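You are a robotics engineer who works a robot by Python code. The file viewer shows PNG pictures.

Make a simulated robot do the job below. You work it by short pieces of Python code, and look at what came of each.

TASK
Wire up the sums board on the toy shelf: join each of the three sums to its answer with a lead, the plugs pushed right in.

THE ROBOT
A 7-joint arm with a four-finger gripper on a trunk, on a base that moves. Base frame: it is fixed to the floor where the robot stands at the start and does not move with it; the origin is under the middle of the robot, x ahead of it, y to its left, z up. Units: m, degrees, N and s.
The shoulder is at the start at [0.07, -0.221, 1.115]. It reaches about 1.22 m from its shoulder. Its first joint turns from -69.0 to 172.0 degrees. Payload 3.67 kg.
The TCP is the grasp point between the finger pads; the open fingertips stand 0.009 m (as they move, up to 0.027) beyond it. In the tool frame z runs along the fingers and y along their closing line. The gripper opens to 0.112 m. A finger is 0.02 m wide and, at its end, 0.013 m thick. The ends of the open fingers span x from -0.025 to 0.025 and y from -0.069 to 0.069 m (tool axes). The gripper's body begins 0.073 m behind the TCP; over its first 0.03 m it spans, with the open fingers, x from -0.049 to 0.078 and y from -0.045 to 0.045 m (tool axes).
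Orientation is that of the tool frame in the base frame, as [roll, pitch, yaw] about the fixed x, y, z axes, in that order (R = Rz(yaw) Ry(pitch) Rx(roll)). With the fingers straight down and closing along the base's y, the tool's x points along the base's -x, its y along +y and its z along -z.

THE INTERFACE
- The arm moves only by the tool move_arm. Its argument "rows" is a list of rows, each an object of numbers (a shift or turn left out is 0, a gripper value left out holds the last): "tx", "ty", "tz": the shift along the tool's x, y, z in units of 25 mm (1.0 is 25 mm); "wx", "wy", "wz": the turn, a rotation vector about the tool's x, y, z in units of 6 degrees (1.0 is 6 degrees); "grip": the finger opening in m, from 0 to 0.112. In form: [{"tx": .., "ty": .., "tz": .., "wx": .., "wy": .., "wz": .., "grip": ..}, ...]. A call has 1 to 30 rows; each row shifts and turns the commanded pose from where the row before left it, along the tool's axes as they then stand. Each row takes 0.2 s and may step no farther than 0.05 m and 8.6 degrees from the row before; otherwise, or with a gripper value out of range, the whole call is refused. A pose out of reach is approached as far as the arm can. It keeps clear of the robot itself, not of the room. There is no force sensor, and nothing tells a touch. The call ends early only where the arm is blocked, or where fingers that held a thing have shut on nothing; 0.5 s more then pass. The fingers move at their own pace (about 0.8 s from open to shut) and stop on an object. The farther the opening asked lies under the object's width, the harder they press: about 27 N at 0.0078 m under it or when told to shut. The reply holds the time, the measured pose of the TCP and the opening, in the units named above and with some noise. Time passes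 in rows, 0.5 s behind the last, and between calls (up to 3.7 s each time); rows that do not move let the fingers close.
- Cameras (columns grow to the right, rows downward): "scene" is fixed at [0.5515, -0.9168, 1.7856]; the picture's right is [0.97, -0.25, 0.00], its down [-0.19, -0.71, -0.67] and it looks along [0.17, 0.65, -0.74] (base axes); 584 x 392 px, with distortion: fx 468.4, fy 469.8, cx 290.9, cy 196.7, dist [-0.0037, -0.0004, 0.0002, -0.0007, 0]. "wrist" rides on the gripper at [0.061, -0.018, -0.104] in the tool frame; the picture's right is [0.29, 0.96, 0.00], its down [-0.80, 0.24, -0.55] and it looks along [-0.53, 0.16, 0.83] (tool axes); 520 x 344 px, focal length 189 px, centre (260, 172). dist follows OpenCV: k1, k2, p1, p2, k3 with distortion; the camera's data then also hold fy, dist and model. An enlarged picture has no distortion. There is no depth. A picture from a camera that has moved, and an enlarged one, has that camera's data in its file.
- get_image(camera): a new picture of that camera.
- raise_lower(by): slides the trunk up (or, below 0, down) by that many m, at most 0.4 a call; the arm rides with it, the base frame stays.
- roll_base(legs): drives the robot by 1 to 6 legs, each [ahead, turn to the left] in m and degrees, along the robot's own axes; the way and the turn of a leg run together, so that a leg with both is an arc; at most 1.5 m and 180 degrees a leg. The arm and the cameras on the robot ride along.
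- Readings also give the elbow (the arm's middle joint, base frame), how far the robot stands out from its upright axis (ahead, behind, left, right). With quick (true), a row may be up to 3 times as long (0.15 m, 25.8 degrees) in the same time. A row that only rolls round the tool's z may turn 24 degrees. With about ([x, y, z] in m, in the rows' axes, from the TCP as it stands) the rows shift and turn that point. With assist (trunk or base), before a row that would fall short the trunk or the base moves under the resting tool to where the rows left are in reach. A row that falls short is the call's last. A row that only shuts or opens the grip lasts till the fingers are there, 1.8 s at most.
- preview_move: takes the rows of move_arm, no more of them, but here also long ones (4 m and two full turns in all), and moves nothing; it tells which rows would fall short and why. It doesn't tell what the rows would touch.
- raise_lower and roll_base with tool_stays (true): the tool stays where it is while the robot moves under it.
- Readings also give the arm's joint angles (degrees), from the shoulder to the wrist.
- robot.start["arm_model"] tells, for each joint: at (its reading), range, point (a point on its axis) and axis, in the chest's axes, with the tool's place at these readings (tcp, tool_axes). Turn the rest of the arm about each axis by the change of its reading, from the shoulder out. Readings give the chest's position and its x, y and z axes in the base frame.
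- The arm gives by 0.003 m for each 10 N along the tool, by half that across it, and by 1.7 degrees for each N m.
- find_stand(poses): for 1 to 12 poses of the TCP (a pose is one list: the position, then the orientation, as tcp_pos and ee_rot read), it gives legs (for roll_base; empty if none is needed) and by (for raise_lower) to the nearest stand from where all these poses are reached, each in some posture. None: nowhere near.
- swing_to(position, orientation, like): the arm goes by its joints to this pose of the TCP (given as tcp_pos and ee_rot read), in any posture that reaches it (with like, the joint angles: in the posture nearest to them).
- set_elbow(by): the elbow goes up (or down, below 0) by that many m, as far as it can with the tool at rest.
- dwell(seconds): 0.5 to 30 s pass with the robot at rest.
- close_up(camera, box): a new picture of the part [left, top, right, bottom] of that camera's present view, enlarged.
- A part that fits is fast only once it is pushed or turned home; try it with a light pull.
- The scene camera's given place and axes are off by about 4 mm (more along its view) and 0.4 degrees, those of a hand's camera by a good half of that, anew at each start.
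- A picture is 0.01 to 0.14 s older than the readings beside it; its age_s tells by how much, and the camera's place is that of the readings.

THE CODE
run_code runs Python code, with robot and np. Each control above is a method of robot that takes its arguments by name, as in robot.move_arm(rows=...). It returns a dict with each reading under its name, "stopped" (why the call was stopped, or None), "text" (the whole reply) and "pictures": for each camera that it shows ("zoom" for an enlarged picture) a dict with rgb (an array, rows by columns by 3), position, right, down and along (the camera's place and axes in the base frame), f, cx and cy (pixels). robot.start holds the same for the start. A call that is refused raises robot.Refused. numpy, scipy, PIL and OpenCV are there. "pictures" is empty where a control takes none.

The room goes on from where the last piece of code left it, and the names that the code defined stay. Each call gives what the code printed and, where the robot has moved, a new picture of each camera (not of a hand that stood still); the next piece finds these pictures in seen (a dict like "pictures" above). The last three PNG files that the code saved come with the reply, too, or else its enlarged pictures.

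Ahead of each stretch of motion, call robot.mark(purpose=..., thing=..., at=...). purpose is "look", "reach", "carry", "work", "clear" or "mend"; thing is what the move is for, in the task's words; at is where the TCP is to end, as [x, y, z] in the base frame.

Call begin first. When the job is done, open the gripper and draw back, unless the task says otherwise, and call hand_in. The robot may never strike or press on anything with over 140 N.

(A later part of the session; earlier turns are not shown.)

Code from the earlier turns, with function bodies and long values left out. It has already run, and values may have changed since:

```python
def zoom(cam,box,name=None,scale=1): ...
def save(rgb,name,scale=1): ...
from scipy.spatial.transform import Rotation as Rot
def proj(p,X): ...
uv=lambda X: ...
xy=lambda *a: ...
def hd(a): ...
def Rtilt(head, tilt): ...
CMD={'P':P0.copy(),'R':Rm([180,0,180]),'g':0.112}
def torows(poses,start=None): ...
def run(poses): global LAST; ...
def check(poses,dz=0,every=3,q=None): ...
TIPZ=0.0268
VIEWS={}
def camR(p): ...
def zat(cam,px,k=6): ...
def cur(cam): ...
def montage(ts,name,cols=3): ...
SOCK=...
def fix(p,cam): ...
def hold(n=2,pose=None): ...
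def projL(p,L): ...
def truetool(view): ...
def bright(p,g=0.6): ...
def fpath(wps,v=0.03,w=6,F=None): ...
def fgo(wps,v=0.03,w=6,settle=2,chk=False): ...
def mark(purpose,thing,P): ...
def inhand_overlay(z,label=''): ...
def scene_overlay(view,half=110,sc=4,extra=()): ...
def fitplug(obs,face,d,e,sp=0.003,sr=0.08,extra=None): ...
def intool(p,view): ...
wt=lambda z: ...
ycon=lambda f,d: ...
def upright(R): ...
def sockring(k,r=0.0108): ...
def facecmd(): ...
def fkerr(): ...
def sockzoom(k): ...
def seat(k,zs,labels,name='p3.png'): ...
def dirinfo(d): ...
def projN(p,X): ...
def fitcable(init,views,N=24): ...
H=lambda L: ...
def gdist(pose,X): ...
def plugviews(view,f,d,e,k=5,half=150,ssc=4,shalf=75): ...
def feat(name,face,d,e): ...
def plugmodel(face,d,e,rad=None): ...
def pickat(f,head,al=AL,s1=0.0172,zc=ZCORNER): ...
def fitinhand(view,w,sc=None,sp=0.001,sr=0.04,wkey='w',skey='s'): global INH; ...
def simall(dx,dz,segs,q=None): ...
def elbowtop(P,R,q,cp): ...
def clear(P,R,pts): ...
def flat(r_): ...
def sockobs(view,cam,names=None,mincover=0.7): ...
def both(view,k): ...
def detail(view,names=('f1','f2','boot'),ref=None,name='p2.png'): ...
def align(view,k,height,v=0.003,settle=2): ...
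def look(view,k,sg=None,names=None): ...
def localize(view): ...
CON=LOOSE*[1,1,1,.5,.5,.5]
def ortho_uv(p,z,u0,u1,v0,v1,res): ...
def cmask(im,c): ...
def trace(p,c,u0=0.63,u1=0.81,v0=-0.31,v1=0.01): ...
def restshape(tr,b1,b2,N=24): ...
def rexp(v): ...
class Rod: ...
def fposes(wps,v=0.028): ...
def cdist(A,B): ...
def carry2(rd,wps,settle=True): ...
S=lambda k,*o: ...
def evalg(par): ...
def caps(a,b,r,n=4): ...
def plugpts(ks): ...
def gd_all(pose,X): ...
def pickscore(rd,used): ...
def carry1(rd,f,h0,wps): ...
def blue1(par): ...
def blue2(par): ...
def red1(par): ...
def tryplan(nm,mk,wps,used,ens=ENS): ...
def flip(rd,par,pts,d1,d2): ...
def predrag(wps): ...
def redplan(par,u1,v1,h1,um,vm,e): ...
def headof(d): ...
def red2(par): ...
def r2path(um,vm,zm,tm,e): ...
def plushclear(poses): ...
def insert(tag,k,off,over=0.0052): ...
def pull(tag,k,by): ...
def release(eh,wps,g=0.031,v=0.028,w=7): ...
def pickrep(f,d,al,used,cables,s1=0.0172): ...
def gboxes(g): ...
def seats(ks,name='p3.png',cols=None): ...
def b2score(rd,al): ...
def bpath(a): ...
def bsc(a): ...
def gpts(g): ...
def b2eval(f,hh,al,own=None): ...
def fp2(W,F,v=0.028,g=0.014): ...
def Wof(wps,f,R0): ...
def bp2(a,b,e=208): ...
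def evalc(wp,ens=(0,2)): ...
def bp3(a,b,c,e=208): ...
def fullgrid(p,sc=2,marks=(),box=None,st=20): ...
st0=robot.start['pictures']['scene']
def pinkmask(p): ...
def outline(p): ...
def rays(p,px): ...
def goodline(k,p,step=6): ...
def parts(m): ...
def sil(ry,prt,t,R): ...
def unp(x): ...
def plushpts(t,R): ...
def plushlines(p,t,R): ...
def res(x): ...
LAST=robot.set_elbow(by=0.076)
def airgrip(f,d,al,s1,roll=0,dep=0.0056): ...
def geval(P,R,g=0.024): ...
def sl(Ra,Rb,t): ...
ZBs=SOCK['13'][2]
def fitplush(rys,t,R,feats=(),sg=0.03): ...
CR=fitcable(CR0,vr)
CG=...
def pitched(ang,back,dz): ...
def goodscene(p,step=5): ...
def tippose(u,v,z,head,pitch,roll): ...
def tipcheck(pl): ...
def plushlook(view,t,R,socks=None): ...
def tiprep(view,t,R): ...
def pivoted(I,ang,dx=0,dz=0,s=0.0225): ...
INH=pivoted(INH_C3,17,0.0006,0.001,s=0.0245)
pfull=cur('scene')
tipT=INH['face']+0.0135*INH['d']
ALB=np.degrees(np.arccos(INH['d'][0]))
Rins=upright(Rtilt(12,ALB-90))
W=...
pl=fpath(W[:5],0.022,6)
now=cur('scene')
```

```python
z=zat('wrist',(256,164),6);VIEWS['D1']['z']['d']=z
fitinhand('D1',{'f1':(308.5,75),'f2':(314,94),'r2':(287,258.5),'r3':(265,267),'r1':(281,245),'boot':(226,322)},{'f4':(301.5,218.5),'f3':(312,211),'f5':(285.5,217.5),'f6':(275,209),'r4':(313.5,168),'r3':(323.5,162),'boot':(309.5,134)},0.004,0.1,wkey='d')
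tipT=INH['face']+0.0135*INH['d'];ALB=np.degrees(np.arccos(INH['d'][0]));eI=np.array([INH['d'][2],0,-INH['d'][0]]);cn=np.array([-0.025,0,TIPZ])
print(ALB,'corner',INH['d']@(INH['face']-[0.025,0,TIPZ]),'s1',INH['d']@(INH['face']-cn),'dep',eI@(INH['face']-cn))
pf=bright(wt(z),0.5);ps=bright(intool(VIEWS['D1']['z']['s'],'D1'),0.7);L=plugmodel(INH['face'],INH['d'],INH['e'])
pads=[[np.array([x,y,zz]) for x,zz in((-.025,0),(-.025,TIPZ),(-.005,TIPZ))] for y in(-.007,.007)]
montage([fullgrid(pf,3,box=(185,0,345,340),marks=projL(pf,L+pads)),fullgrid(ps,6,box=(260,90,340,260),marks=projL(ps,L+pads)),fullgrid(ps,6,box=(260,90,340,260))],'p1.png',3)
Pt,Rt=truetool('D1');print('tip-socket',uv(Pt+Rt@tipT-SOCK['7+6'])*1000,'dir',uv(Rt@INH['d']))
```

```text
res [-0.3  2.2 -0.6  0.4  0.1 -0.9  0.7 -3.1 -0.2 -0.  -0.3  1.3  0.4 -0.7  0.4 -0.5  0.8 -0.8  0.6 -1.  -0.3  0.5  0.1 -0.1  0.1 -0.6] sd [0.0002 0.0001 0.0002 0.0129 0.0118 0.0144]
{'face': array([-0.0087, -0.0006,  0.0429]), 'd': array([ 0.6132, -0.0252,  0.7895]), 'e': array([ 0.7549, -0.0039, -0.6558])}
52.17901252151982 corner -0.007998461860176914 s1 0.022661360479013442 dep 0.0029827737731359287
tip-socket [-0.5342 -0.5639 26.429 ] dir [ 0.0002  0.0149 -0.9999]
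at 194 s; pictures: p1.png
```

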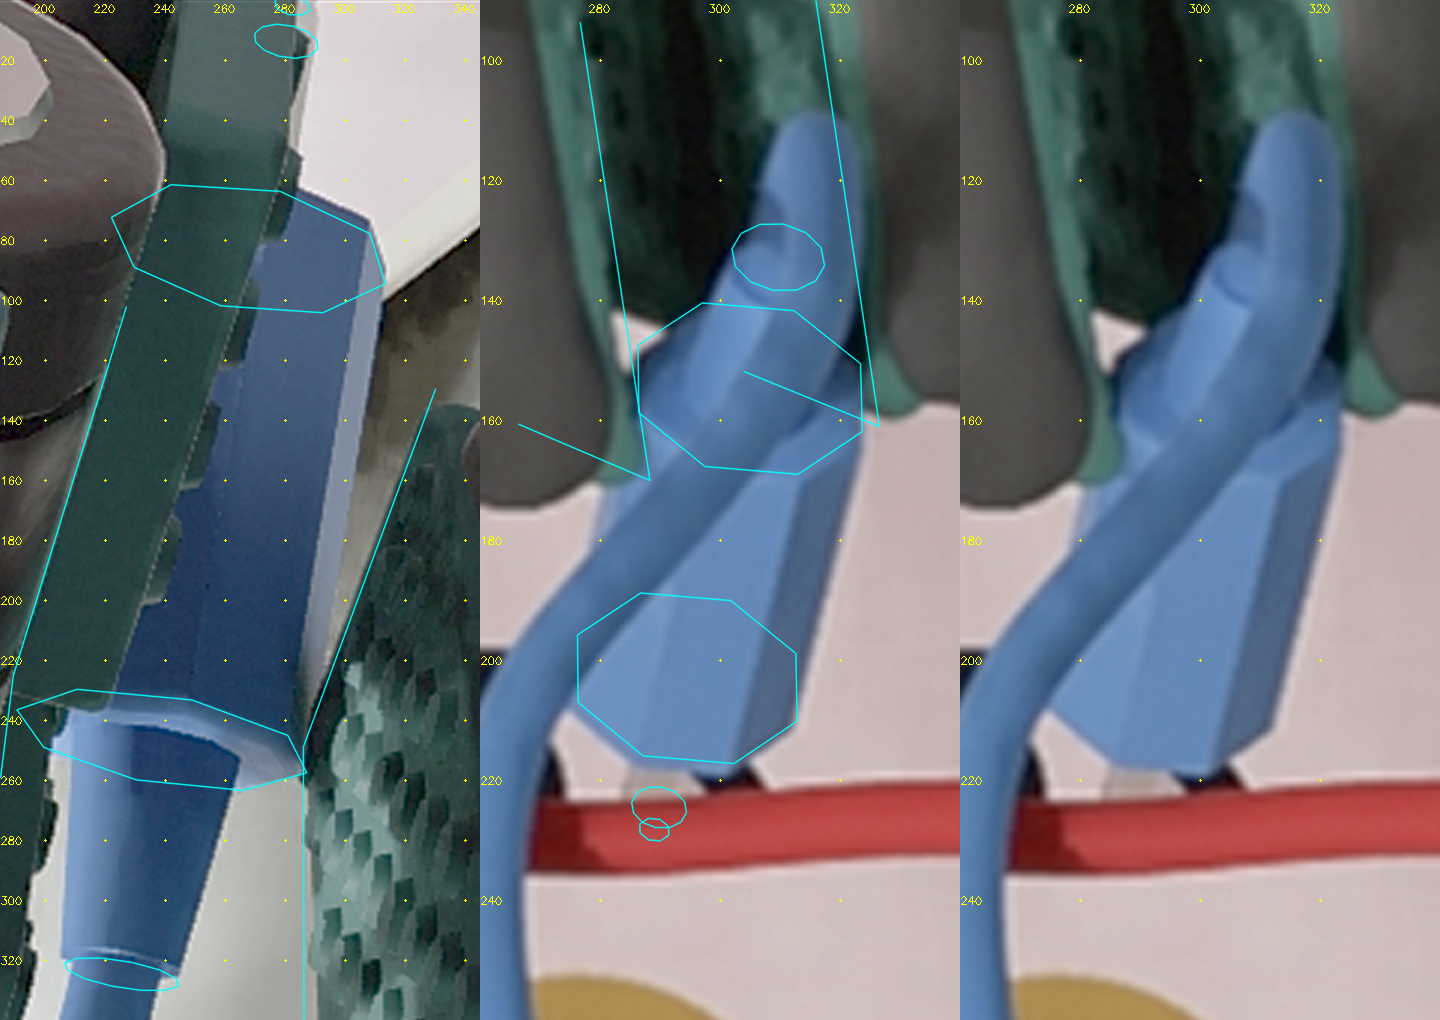

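```python
off=Pt+Rt@tipT-SOCK['7+6']
fgo([(facecmd()-off+xy(0,0.0002,0.003),None)],v=0.008,settle=2,chk=True);fkerr()
def tipview(k='7+6',name='p2.png',view=None):
    Pt,Rt=truetool(view);ps=bright(fix(sockzoom(k),'scene'),0.7);L=plugmodel(Pt+Rt@INH['face'],Rt@INH['d'],Rt@INH['e'])+sockring(k,0.011)
    print({n:proj(ps,feat(n,Pt+Rt@INH['face'],Rt@INH['d'],Rt@INH['e'])).round(1).tolist() for n in('tip','f3','f4','f5','r4','boot')},proj(ps,SOCK[k]))
    montage([fullgrid(ps,6,box=(245,85,345,225),marks=projL(ps,L),st=10),fullgrid(ps,6,box=(245,85,345,225),st=10)],name,2)
off=look('D2','7+6',np.array([.002]*3+[.003]*3));tipview(view='D2')
```

```text
0 [ 0.925 -0.146  1.093] [127.  -8.  -4.  81. -38. -52. 118.] el [ 0.52 -0.06  1.58] {'post': 0.303, 'abacus': 0.309, 'wall': 0.022} 
3 [ 0.926 -0.145  1.074] [125.  -8.  -5.  81. -38. -51. 119.] el [ 0.53 -0.06  1.56] {'post': 0.304, 'abacus': 0.309, 'wall': 0.021} 
stopped: None | uvz [ 0.9228 -0.1425  1.0754] err mm [-2.8  2.8  1.6] rot err [-0.18  0.06 -0.17] gap 0.0138
   q [125.8, -8.2, -4.8, 81.6, -37.8, -50.8, 118.6] elbow [ 0.5287 -0.0556  1.5665] chest [-0.0006, -0.0002, 1.2957]
   fk-cmd mm [-3.   1.9  0.3] [-0.32  0.14 -0.13]
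D2 18 [267.2  51. ] r 0.0112 cover 0.58 used
D2 12 [266.9 187.3] r 0.0111 cover 1.00 used
D2 8 [264.8 182.3] r 0.0111 cover 0.81 used
D2 21 [265.5 179.5] r 0.0108 cover 0.53 used
D2 13 [261.6 178.8] r 0.0109 cover 0.78 used
D2 7+6 [265.1 184.2] r 0.0114 cover 0.50 
   loc [-1.   1.8  1.1  0.5  0.5 -0.2] res [-0.1 -0.1  0.3  0.3  0.  -0.1 -1.1 -0.3  0.6  0.1]
tip-socket mm [ 0.51 -0.59  3.25] dir [ 0.0003  0.0146 -0.9999]
wrist {'tip': [268.8, 48.6], 'f0': [265.4, 100.7], 'f1': [290.6, 112.5], 'f2': [294.9, 126.7], 'f4': [248.7, 132.8], 'boot': [220.9, 320.7]}
scene {'tip': [286.0, 220.6], 'f0': [283.8, 182.2], 'f1': [298.5, 183.4], 'f2': [309.1, 192.2], 'f4': [299.0, 210.4], 'boot': [306.0, 128.7]}
{'tip': [294.9, 190.9], 'f3': [318.2, 173.7], 'f4': [307.9, 180.7], 'f5': [293.0, 179.4], 'r4': [318.2, 134.2], 'boot': [314.9, 98.9]} [291.9791 195.6464]
at 195 s; pictures: scene, wrist, p1.png, p2.png
```

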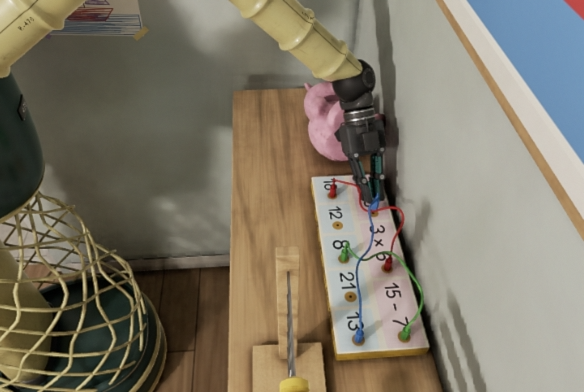

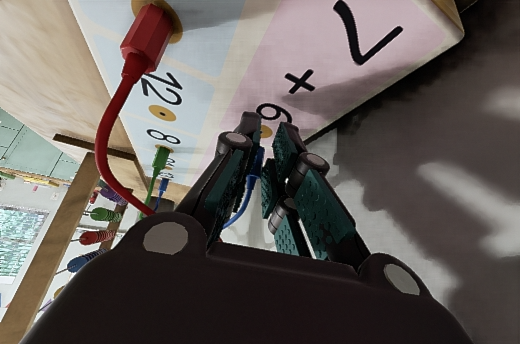

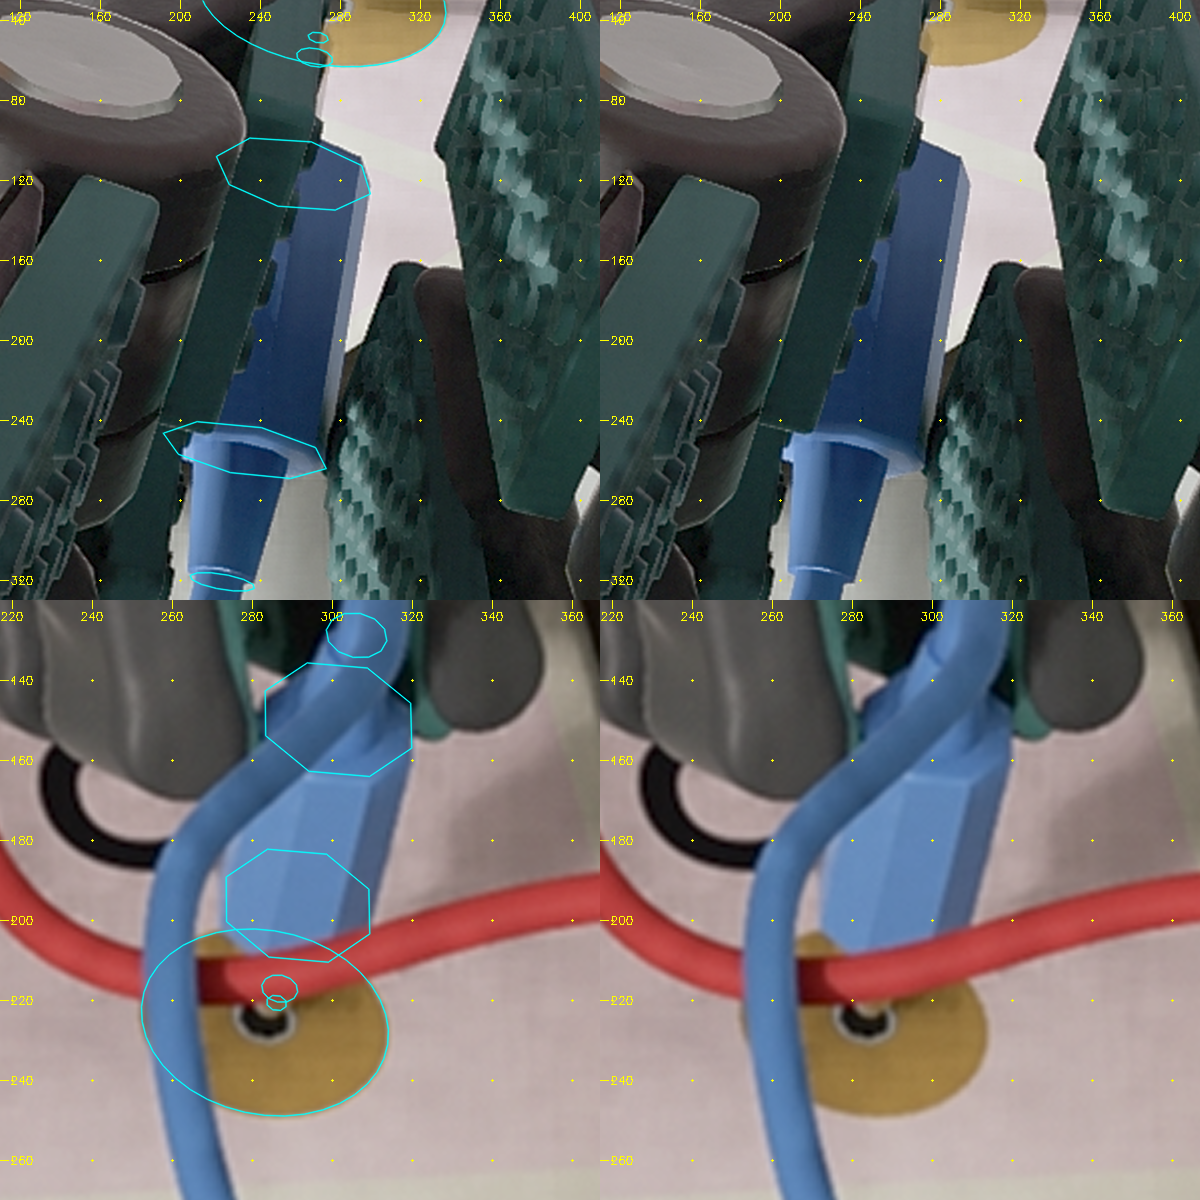

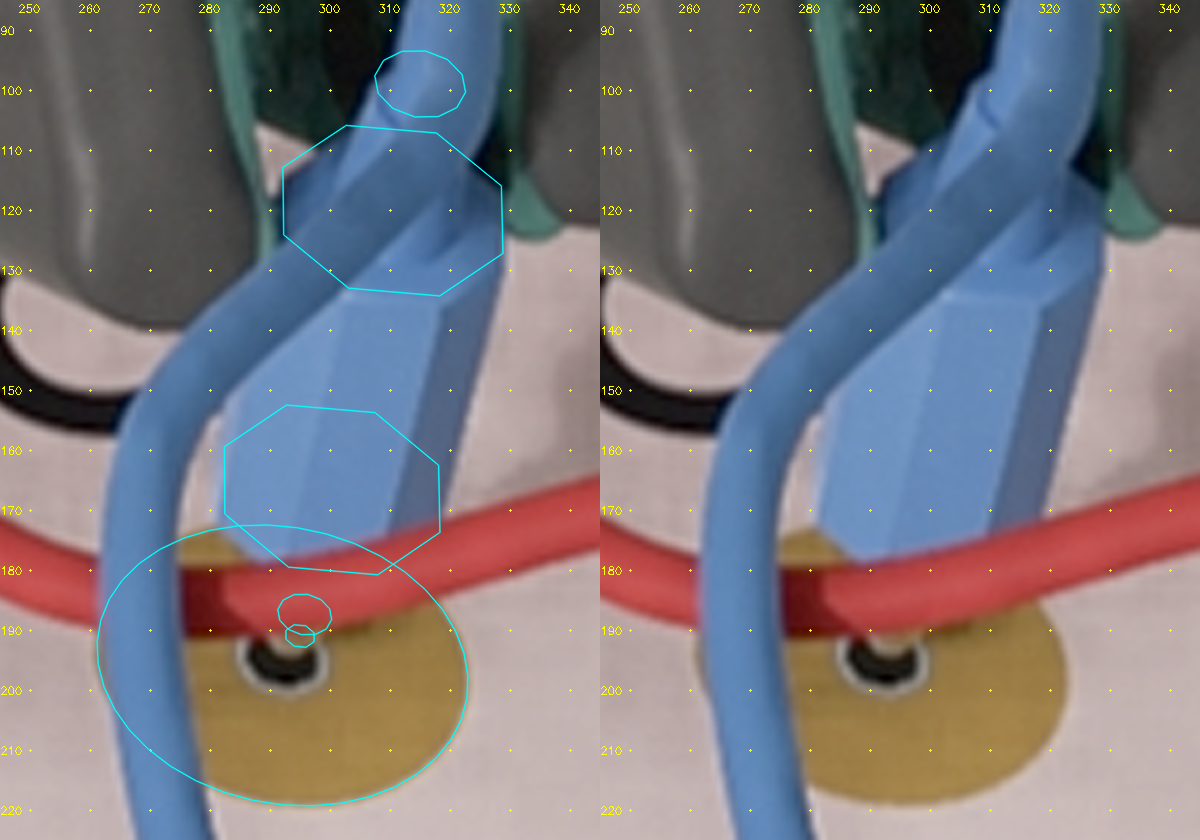

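```python
mark('work','other plug of the blue lead, into 7+6',SOCK['7+6']+xy(-0.005,0.026,0.037))
f0=facecmd();lat=xy(-0.0003,0.0006,0)
fgo([(f0+lat-[0,0,0.002],None),(f0+lat-[0,0,0.0079],None)],v=0.0022,settle=1);fkerr()
off=look('D3','7+6',CON);tipview(view='D3')
```

```text
stopped: None | uvz [ 0.9239 -0.1427  1.0696] err mm [-1.3  2.   3.7] rot err [-0.48 -0.04 -0.18] gap 0.0138
   q [125.4, -8.6, -5.1, 81.8, -37.9, -50.1, 119.1] elbow [ 0.5314 -0.0543  1.5618] chest [-0.0006, -0.0002, 1.2957]
   fk-cmd mm [-3.3  2.1  2.1] [-0.59 -0.05 -0.14]
D3 18 [266.5  77.9] r 0.0111 cover 0.81 used
D3 12 [268.  183.3] r 0.0110 cover 1.00 used
D3 8 [266.7 177.9] r 0.0109 cover 0.81 used
D3 21 [267.2 177.2] r 0.0104 cover 0.53 used
D3 13 [263.8 174.7] r 0.0107 cover 0.75 used
D3 7+6 [261.5 182.1] r 0.0113 cover 0.47 used
   loc [-0.7  1.8  1.7  0.2 -0.8 -0. ] res [-0.   0.2 -0.1 -0.1 -0.1 -0.2 -2.  -0.3  0.6  0.4  0.5 -0.1]
tip-socket mm [ 0.42  0.03 -3.02] dir [ 0.0044  0.0128 -0.9999]
wrist {'tip': [268.8, 48.6], 'f0': [265.4, 100.7], 'f1': [290.6, 112.5], 'f2': [294.9, 126.7], 'f4': [248.7, 132.8], 'boot': [220.9, 320.7]}
scene {'tip': [286.1, 221.8], 'f0': [283.7, 183.5], 'f1': [298.4, 184.7], 'f2': [308.9, 193.4], 'f4': [298.8, 211.7], 'boot': [305.3, 130.4]}
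{'tip': [292.0, 201.0], 'f3': [315.0, 183.8], 'f4': [304.7, 190.9], 'f5': [289.9, 189.7], 'r4': [314.6, 144.8], 'boot': [311.1, 109.7]} [291.9791 195.6464]
at 197 s; pictures: scene, wrist, p1.png, p2.png
```

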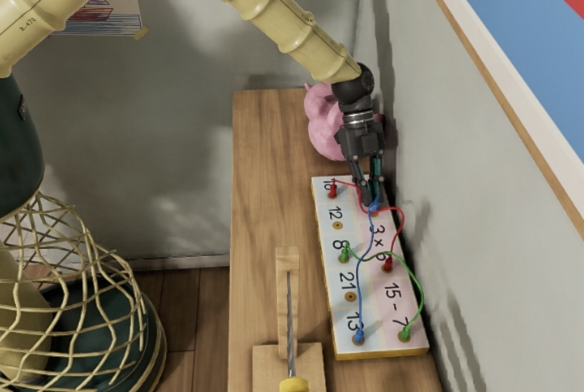

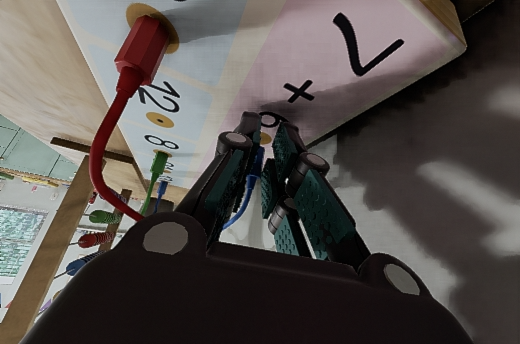

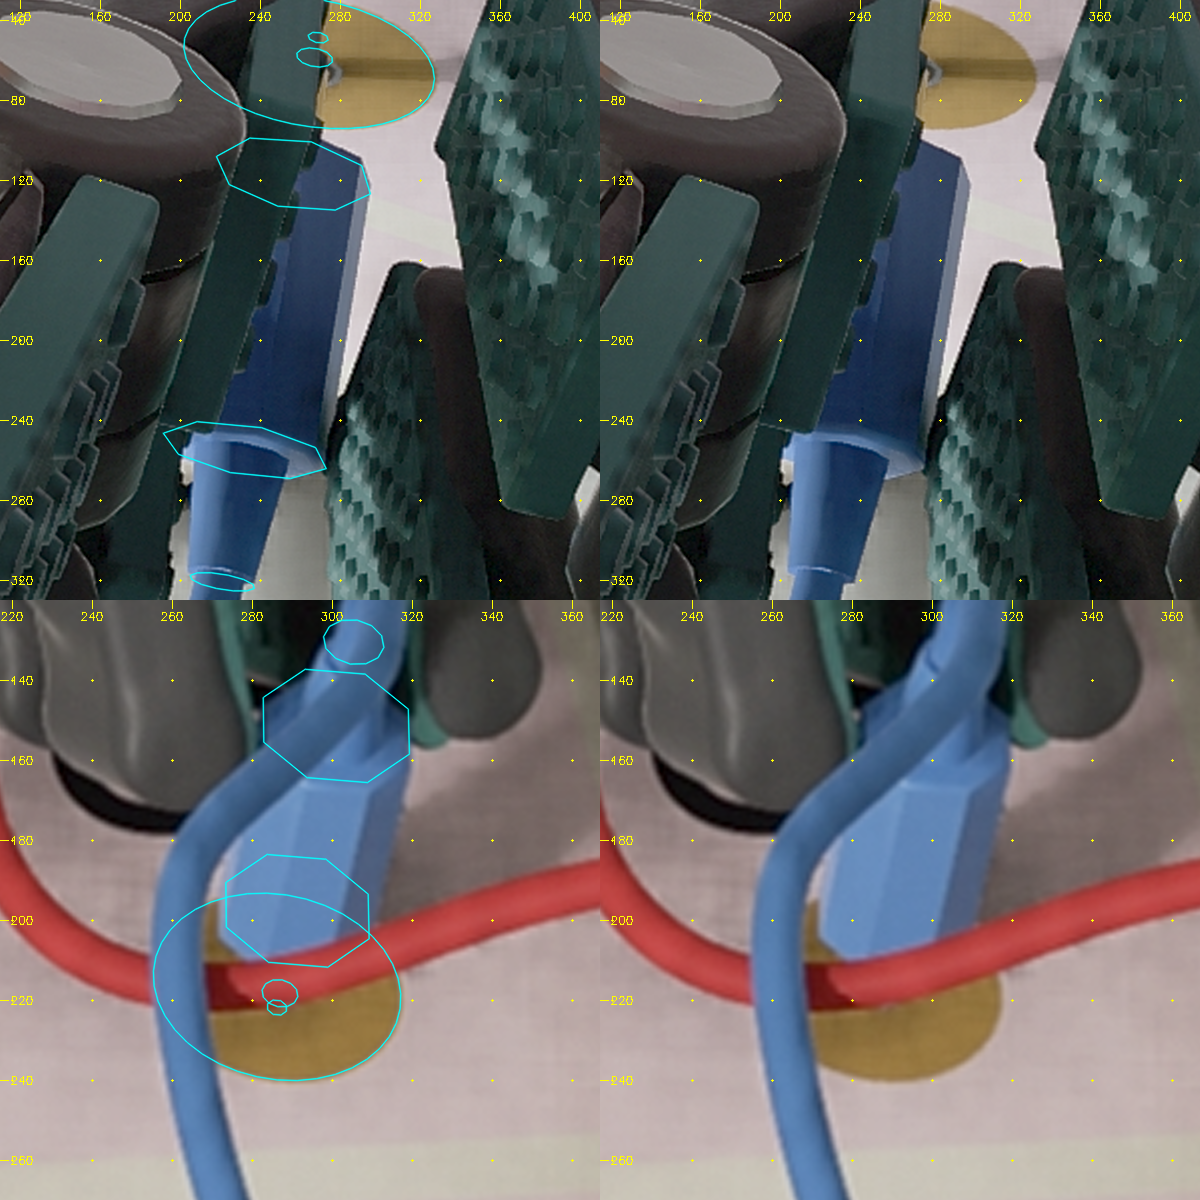

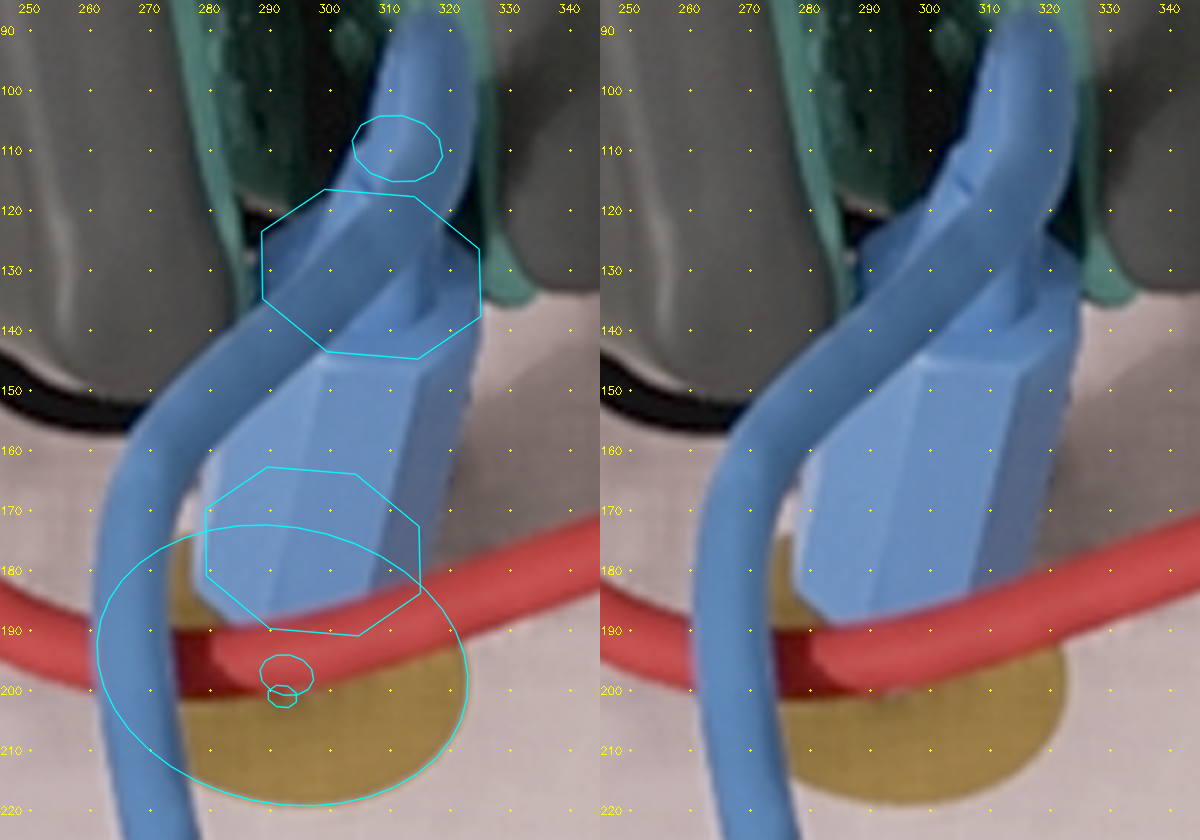

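```python
Fp=INH['face']-0.0235*INH['d'];g0=CMD['P']+CMD['R']@Fp;R0=CMD['R'].copy();INH_D=dict(INH)
def stand(ang,dz): return (g0-[0,0,dz]-hd(12)*0.00004*ang,R0@Rot.from_rotvec([0,np.radians(ang),0]).as_matrix())
pl=fpath([stand(1,0.0017),stand(9,0.0063)],v=0.002,w=2.5,F=Fp);check(pl,every=2)
print([round(1000*((p[0]+p[1]@[0.025,0,TIPZ])[2]-ZBs),1) for p in pl],np.degrees(np.arccos(-pl[-1][1][2,2])));assert np.degrees(np.arccos(-pl[-1][1][2,2]))<32
run(pl+hold(1,pl[-1]));fkerr()
INH=pivoted(INH_D,-9,s=0.0235);off=look('D4','7+6',CON);tipview(view='D4')
```

```text
0 [ 0.925 -0.145  1.065] [125.  -8.  -5.  81. -38. -51. 119.] el [ 0.53 -0.06  1.56] {'post': 0.304, 'abacus': 0.31, 'wall': 0.022} 
2 [ 0.925 -0.145  1.064] [125.  -6.  -3.  81. -37. -50. 117.] el [ 0.54 -0.08  1.57] {'post': 0.304, 'abacus': 0.309, 'wall': 0.021} 
4 [ 0.925 -0.146  1.065] [126.  -3.  -2.  81. -35. -49. 115.] el [ 0.54 -0.1   1.57] {'post': 0.303, 'abacus': 0.309, 'wall': 0.02} 
5 [ 0.925 -0.146  1.065] [126.  -2.  -1.  81. -35. -49. 114.] el [ 0.54 -0.11  1.57] {'post': 0.303, 'abacus': 0.308, 'wall': 0.02} 
[np.float64(-0.4), np.float64(-0.9), np.float64(-0.9), np.float64(-0.7), np.float64(-0.3), np.float64(0.0)] 28.199995823615065
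stopped: None | uvz [ 0.9226 -0.1438  1.0692] err mm [-2.9  2.5  4.5] rot err [-0.31 -0.73 -0.36] gap 0.0138
   q [126.7, -2.7, -1.1, 81.8, -35.9, -49.2, 115.0] elbow [ 0.5363 -0.1033  1.5756] chest [0.0005, -0.0003, 1.2955]
   fk-cmd mm [-2.8  1.6  2.4] [-0.2  -0.7  -0.19]
D4 18 [259.7 128.2] r 0.0110 cover 0.81 used
D4 12 [258.8 168.1] r 0.0109 cover 1.00 used
D4 8 [258.8 168.3] r 0.0108 cover 0.81 used
D4 21 [259.9 169.5] r 0.0106 cover 0.64 used
D4 13 [257.  168.2] r 0.0107 cover 0.78 used
D4 7+6 [255.9 167. ] r 0.0118 cover 0.36 
   loc [-1.4  1.9  3.1  0.1  1.2 -0.5] res [-0.3 -0.1  0.4  0.2  0.2 -0.1 -0.8 -0.1  0.7  0.1]
tip-socket mm [ 0.04 -1.05 -7.45] dir [ 0.0017  0.0013 -1.    ]
wrist {'tip': [261.1, 65.8], 'f0': [261.2, 106.0], 'f1': [285.6, 119.1], 'f2': [289.3, 136.4], 'f4': [243.2, 147.2], 'boot': [223.3, 317.3]}
scene {'tip': [286.8, 220.7], 'f0': [284.4, 182.0], 'f1': [299.2, 183.2], 'f2': [309.8, 192.0], 'f4': [299.6, 210.2], 'boot': [306.2, 127.8]}
{'tip': [289.8, 211.3], 'f3': [312.8, 193.9], 'f4': [302.5, 200.9], 'f5': [287.7, 199.7], 'r4': [312.3, 154.5], 'boot': [308.9, 119.4]} [291.9791 195.6464]
at 198 s; pictures: scene, wrist, p1.png, p2.png
```

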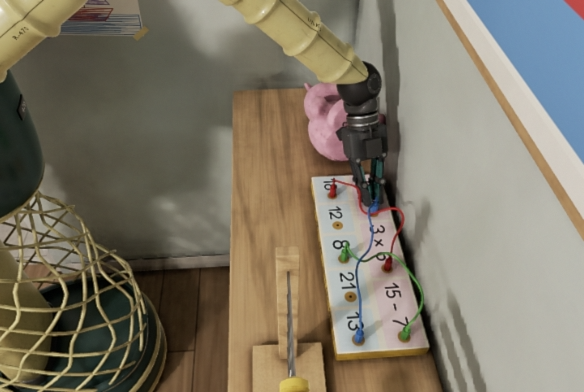

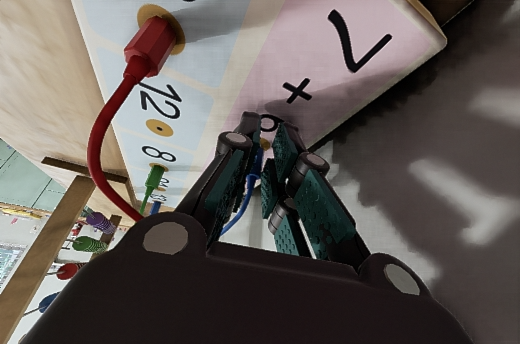

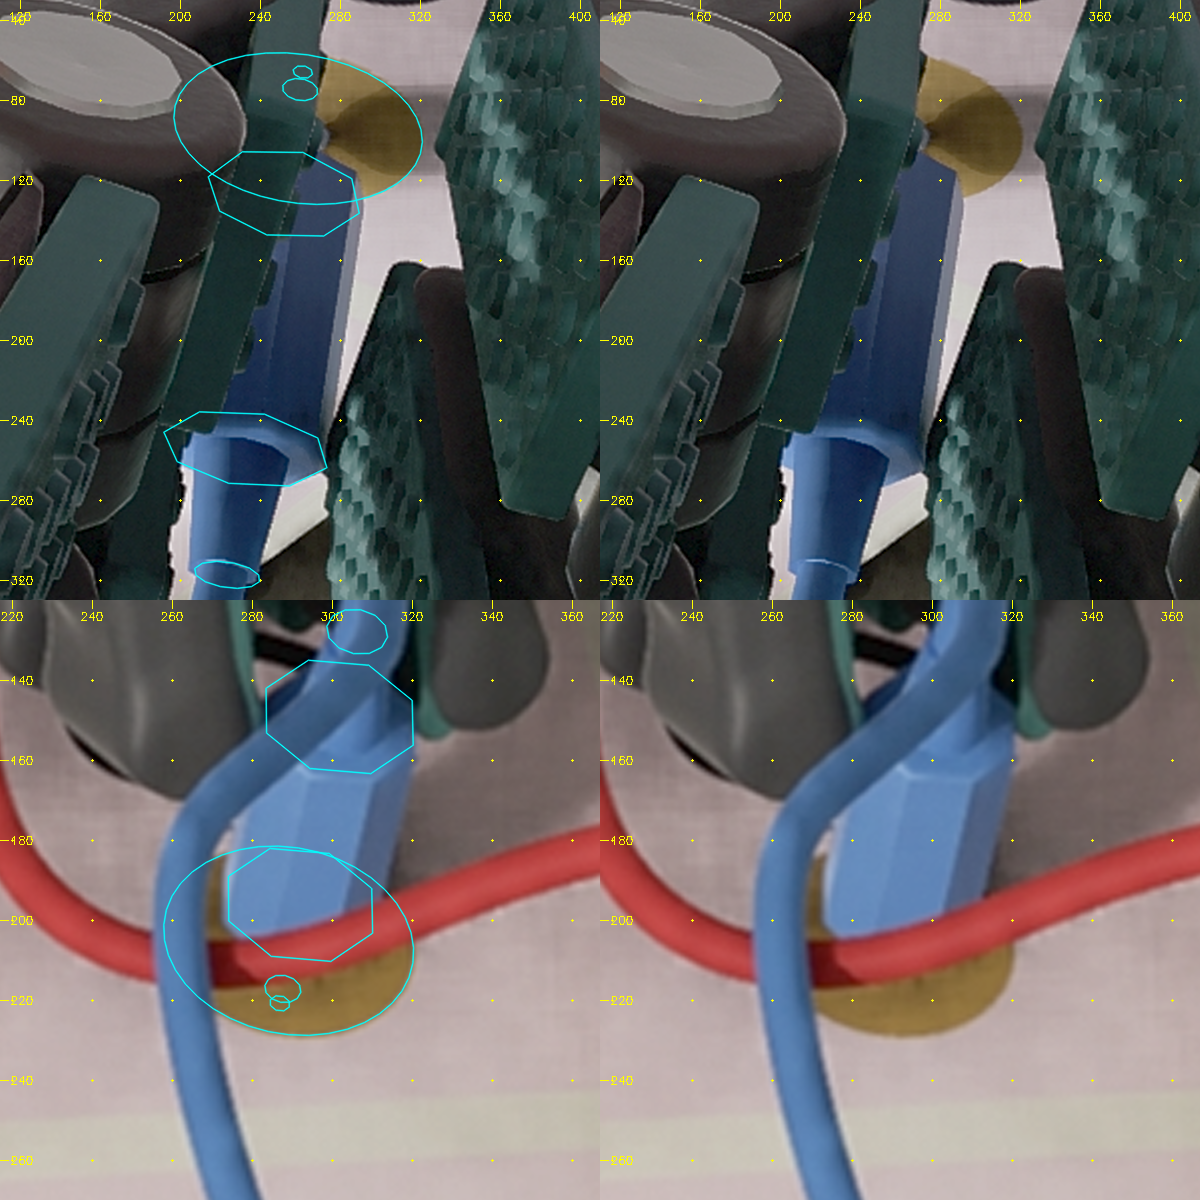

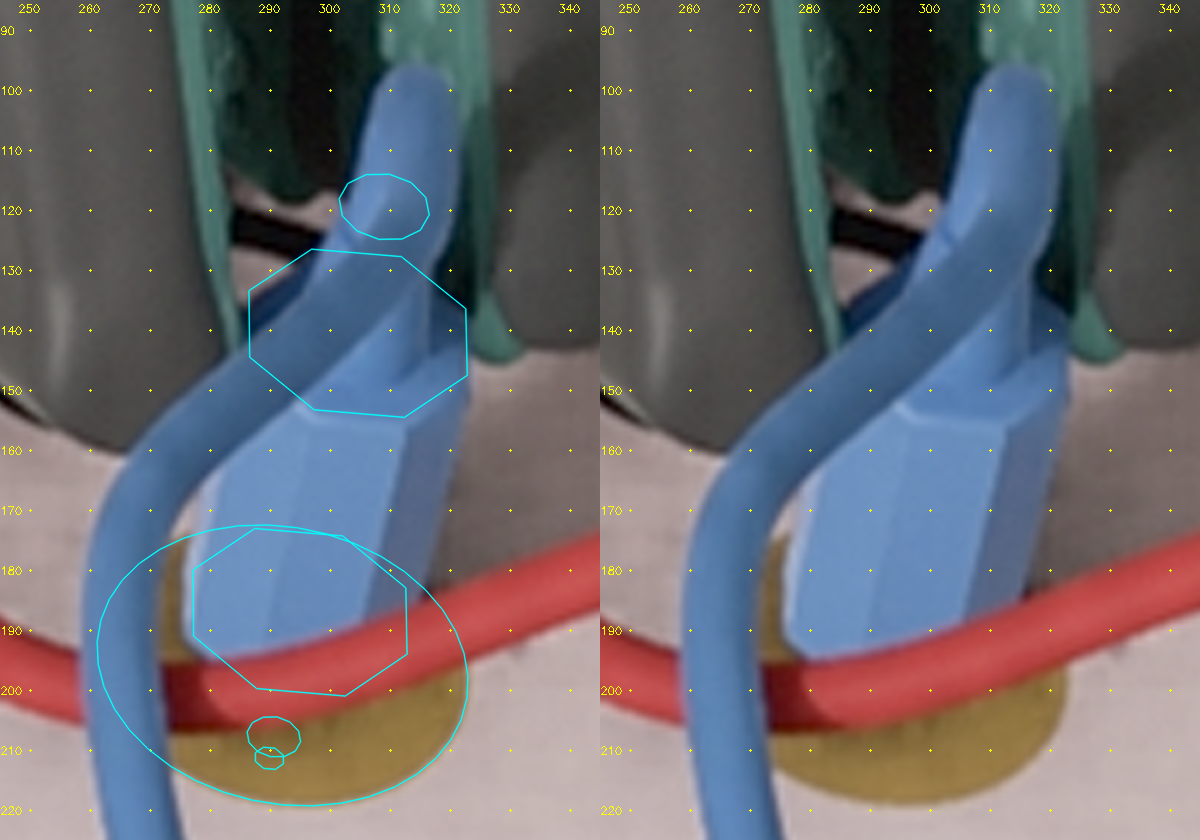

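```python
def stand2(ang,dz): return (g0-[0,0,dz]+hd(12)*0.0002,R0@Rot.from_rotvec([0,np.radians(ang),0]).as_matrix())
pl=fpath([stand2(17.5,0.0098),stand2(17.5,0.015)],v=0.002,w=2.5,F=Fp);check(pl,every=3)
run(pl+hold(1,pl[-1]));fkerr()
INH=pivoted(INH_D,-17,s=0.0235);off=look('D5','7+6',CON);tipview(view='D5')
Pt,Rt=truetool('D5');print('corner above board mm',1000*((Pt+Rt@[0.025,0,TIPZ])[2]-ZBs),'defl',uv(Pt-CMD['P'])*1000)
```

```text
0 [ 0.925 -0.146  1.065] [126.  -1.  -0.  81. -35. -49. 114.] el [ 0.54 -0.11  1.58] {'post': 0.303, 'abacus': 0.308, 'wall': 0.02} 
3 [ 0.926 -0.148  1.066] [127.   4.   3.  81. -33. -48. 110.] el [ 0.54 -0.16  1.58] {'post': 0.274, 'abacus': 0.29, 'wall': 0.017} 
6 [ 0.926 -0.148  1.061] [127.   4.   3.  81. -33. -48. 110.] el [ 0.54 -0.16  1.58] {'post': 0.273, 'abacus': 0.289, 'wall': 0.017} 
stopped: None | uvz [ 0.9238 -0.1453  1.0693] err mm [-1.8  2.3  8.7] rot err [-0.11 -0.74  0.05] gap 0.0138
   q [127.5, 2.8, 2.3, 81.8, -33.0, -48.1, 110.6] elbow [ 0.5387 -0.1522  1.5848] chest [-0.0007, 0.0006, 1.2944]
   fk-cmd mm [-2.7  2.4  4.8] [-0.21 -0.83 -0.02]
D5 18 [272.  153.2] r 0.0110 cover 0.83 used
D5 12 [268.1 177.8] r 0.0109 cover 1.00 used
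D5 8 [266.6 175.9] r 0.0109 cover 0.78 used
D5 21 [265.4 172.1] r 0.0108 cover 0.75 used
D5 7+6 [255.7 176.9] r 0.0125 cover 0.33 
   loc [-1.6  1.9  4.8  0.3 -0.3  0.3] res [-0.1 -0.1  0.3  0.6  0.2 -0.1 -0.5 -0.3]
tip-socket mm [ -0.39  -0.04 -13.16] dir [ 0.0028  0.0076 -1.    ]
wrist {'tip': [254.1, 83.5], 'f0': [257.1, 113.2], 'f1': [280.8, 127.2], 'f2': [284.2, 147.0], 'f4': [238.2, 161.5], 'boot': [225.8, 312.6]}
scene {'tip': [286.0, 219.4], 'f0': [283.6, 181.4], 'f1': [298.2, 182.7], 'f2': [308.6, 191.4], 'f4': [298.4, 209.5], 'boot': [304.9, 128.9]}
{'tip': [286.0, 219.4], 'f3': [308.7, 202.5], 'f4': [298.4, 209.5], 'f5': [283.7, 208.2], 'r4': [308.2, 163.8], 'boot': [304.9, 128.9]} [291.9791 195.6464]
corner above board mm 4.670306257363865 defl [-3.2905  2.828   7.1743]
at 200 s; pictures: scene, wrist, p1.png, p2.png
```

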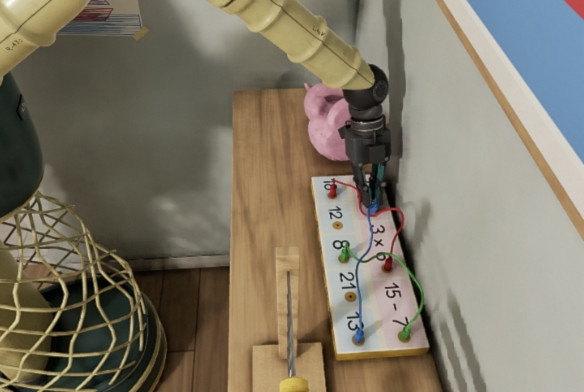

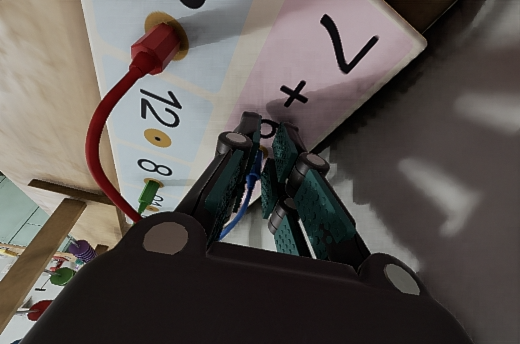

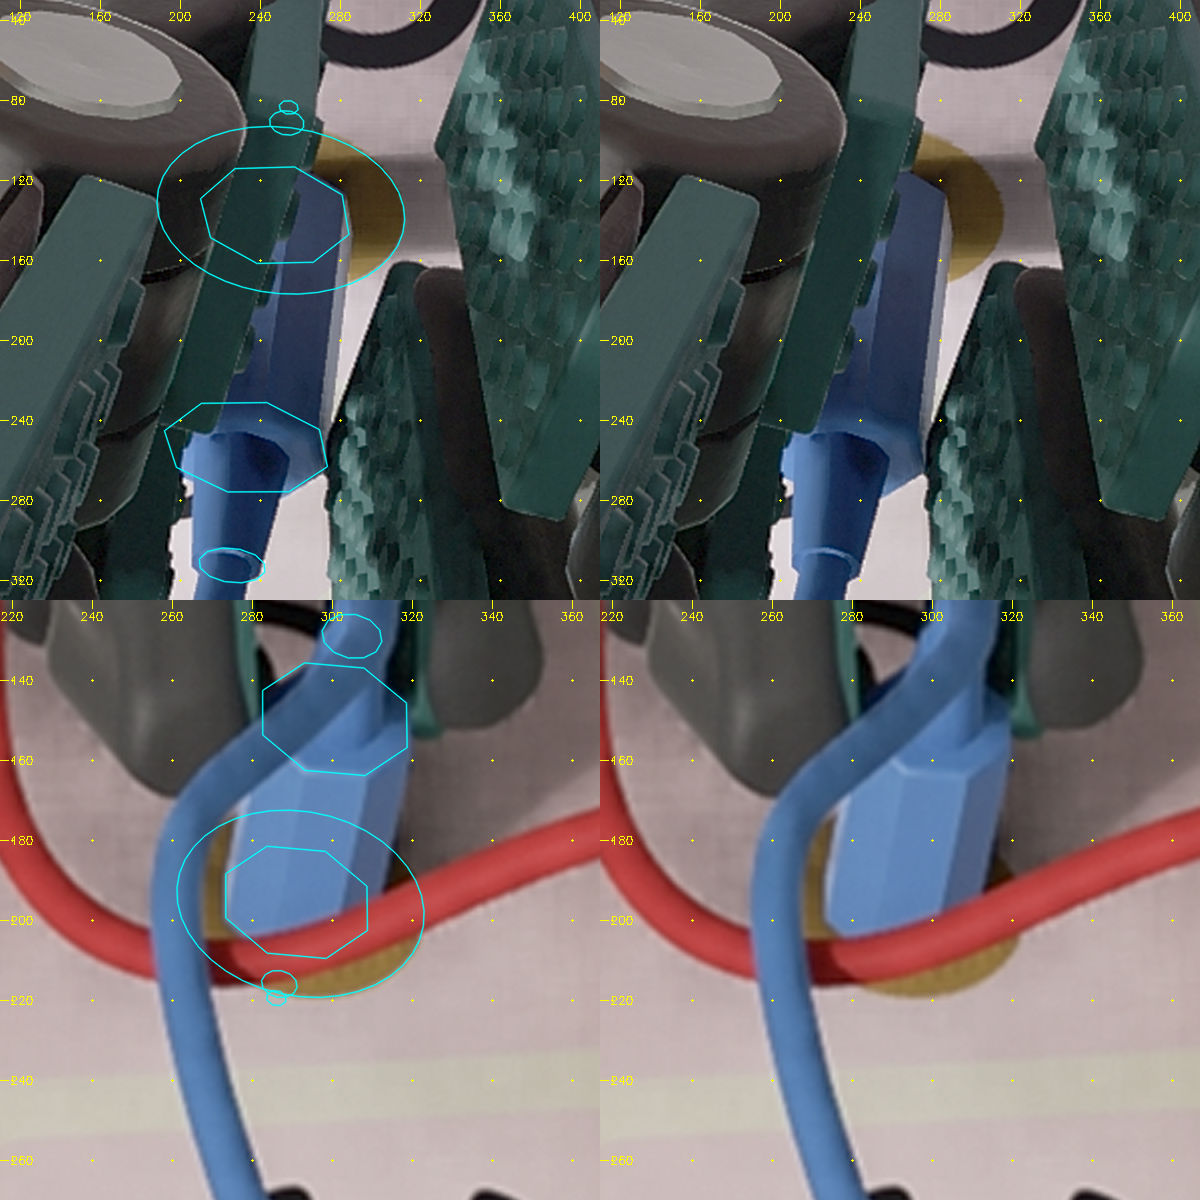

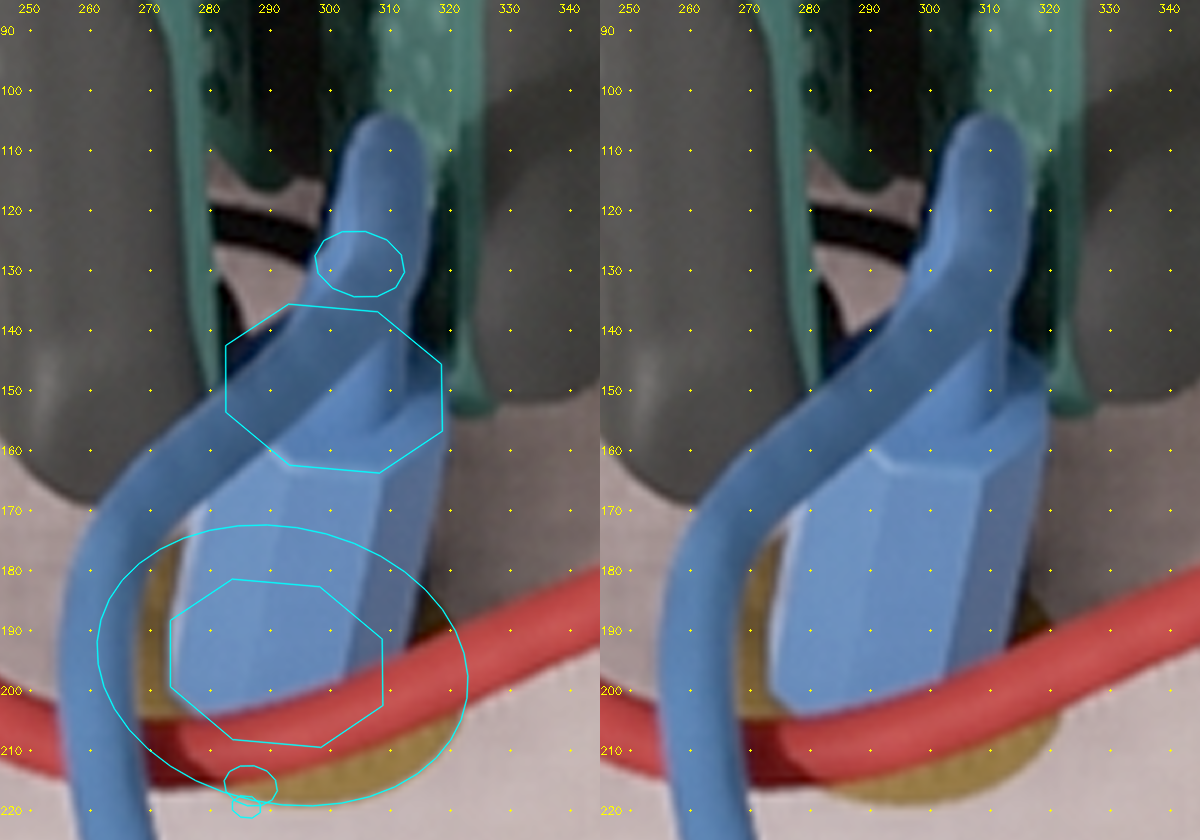

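```python
Pt2,_=truetool('D2');print('free offset',uv(Pt2-VIEWS['D2']['cmd']['P'])*1000)
pull('D6','7+6',0.0070)
import shutil;shutil.copy('p1.png','p3.png')
off=look('D6','7+6',CON);Pt,Rt=truetool('D6');print('defl',uv(Pt-CMD['P'])*1000)
```

```text
free offset [-2.7446  2.5734  1.1806]
stopped: None | uvz [ 0.9241 -0.1458  1.0698] err mm [-1.5  1.8  2.2] rot err [-0.01  0.06  0.07] gap 0.0138
   q [127.7, 3.4, 2.6, 81.8, -32.6, -48.3, 110.0] elbow [ 0.5405 -0.1562  1.5844] chest [0.0003, 0.0001, 1.2958]
   fk-cmd mm [-3.3  1.3 -0.4] [-0.03 -0.04  0.02]
D6 18 [271.2 150.1] r 0.0110 cover 0.83 used
D6 12 [271.4 183.4] r 0.0110 cover 1.00 used
D6 8 [267.6 179.9] r 0.0110 cover 0.78 used
D6 21 [267.7 176.2] r 0.0108 cover 0.78 used
D6 7+6 [252.4 178.6] r 0.0135 cover 0.33 
   loc [-1.   2.   1.   0.2  0.4 -0.2] res [-0.2 -0.1  0.3  0.2  0.3 -0.1 -0.3 -0. ]
tip-socket mm [ -0.41   0.29 -12.99] dir [-0.0033  0.0207 -0.9998]
wrist {'tip': [254.1, 83.5], 'f0': [257.1, 113.2], 'f1': [280.8, 127.2], 'f2': [284.2, 147.0], 'f4': [238.2, 161.5], 'boot': [225.8, 312.6]}
scene {'tip': [285.8, 218.4], 'f0': [283.9, 180.6], 'f1': [298.4, 182.0], 'f2': [308.8, 190.8], 'f4': [298.5, 209.0], 'boot': [305.9, 129.3]}
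defl [-2.9833  2.4771  0.764 ]
at 201 s; pictures: scene, wrist, p3.png, p1.png
```

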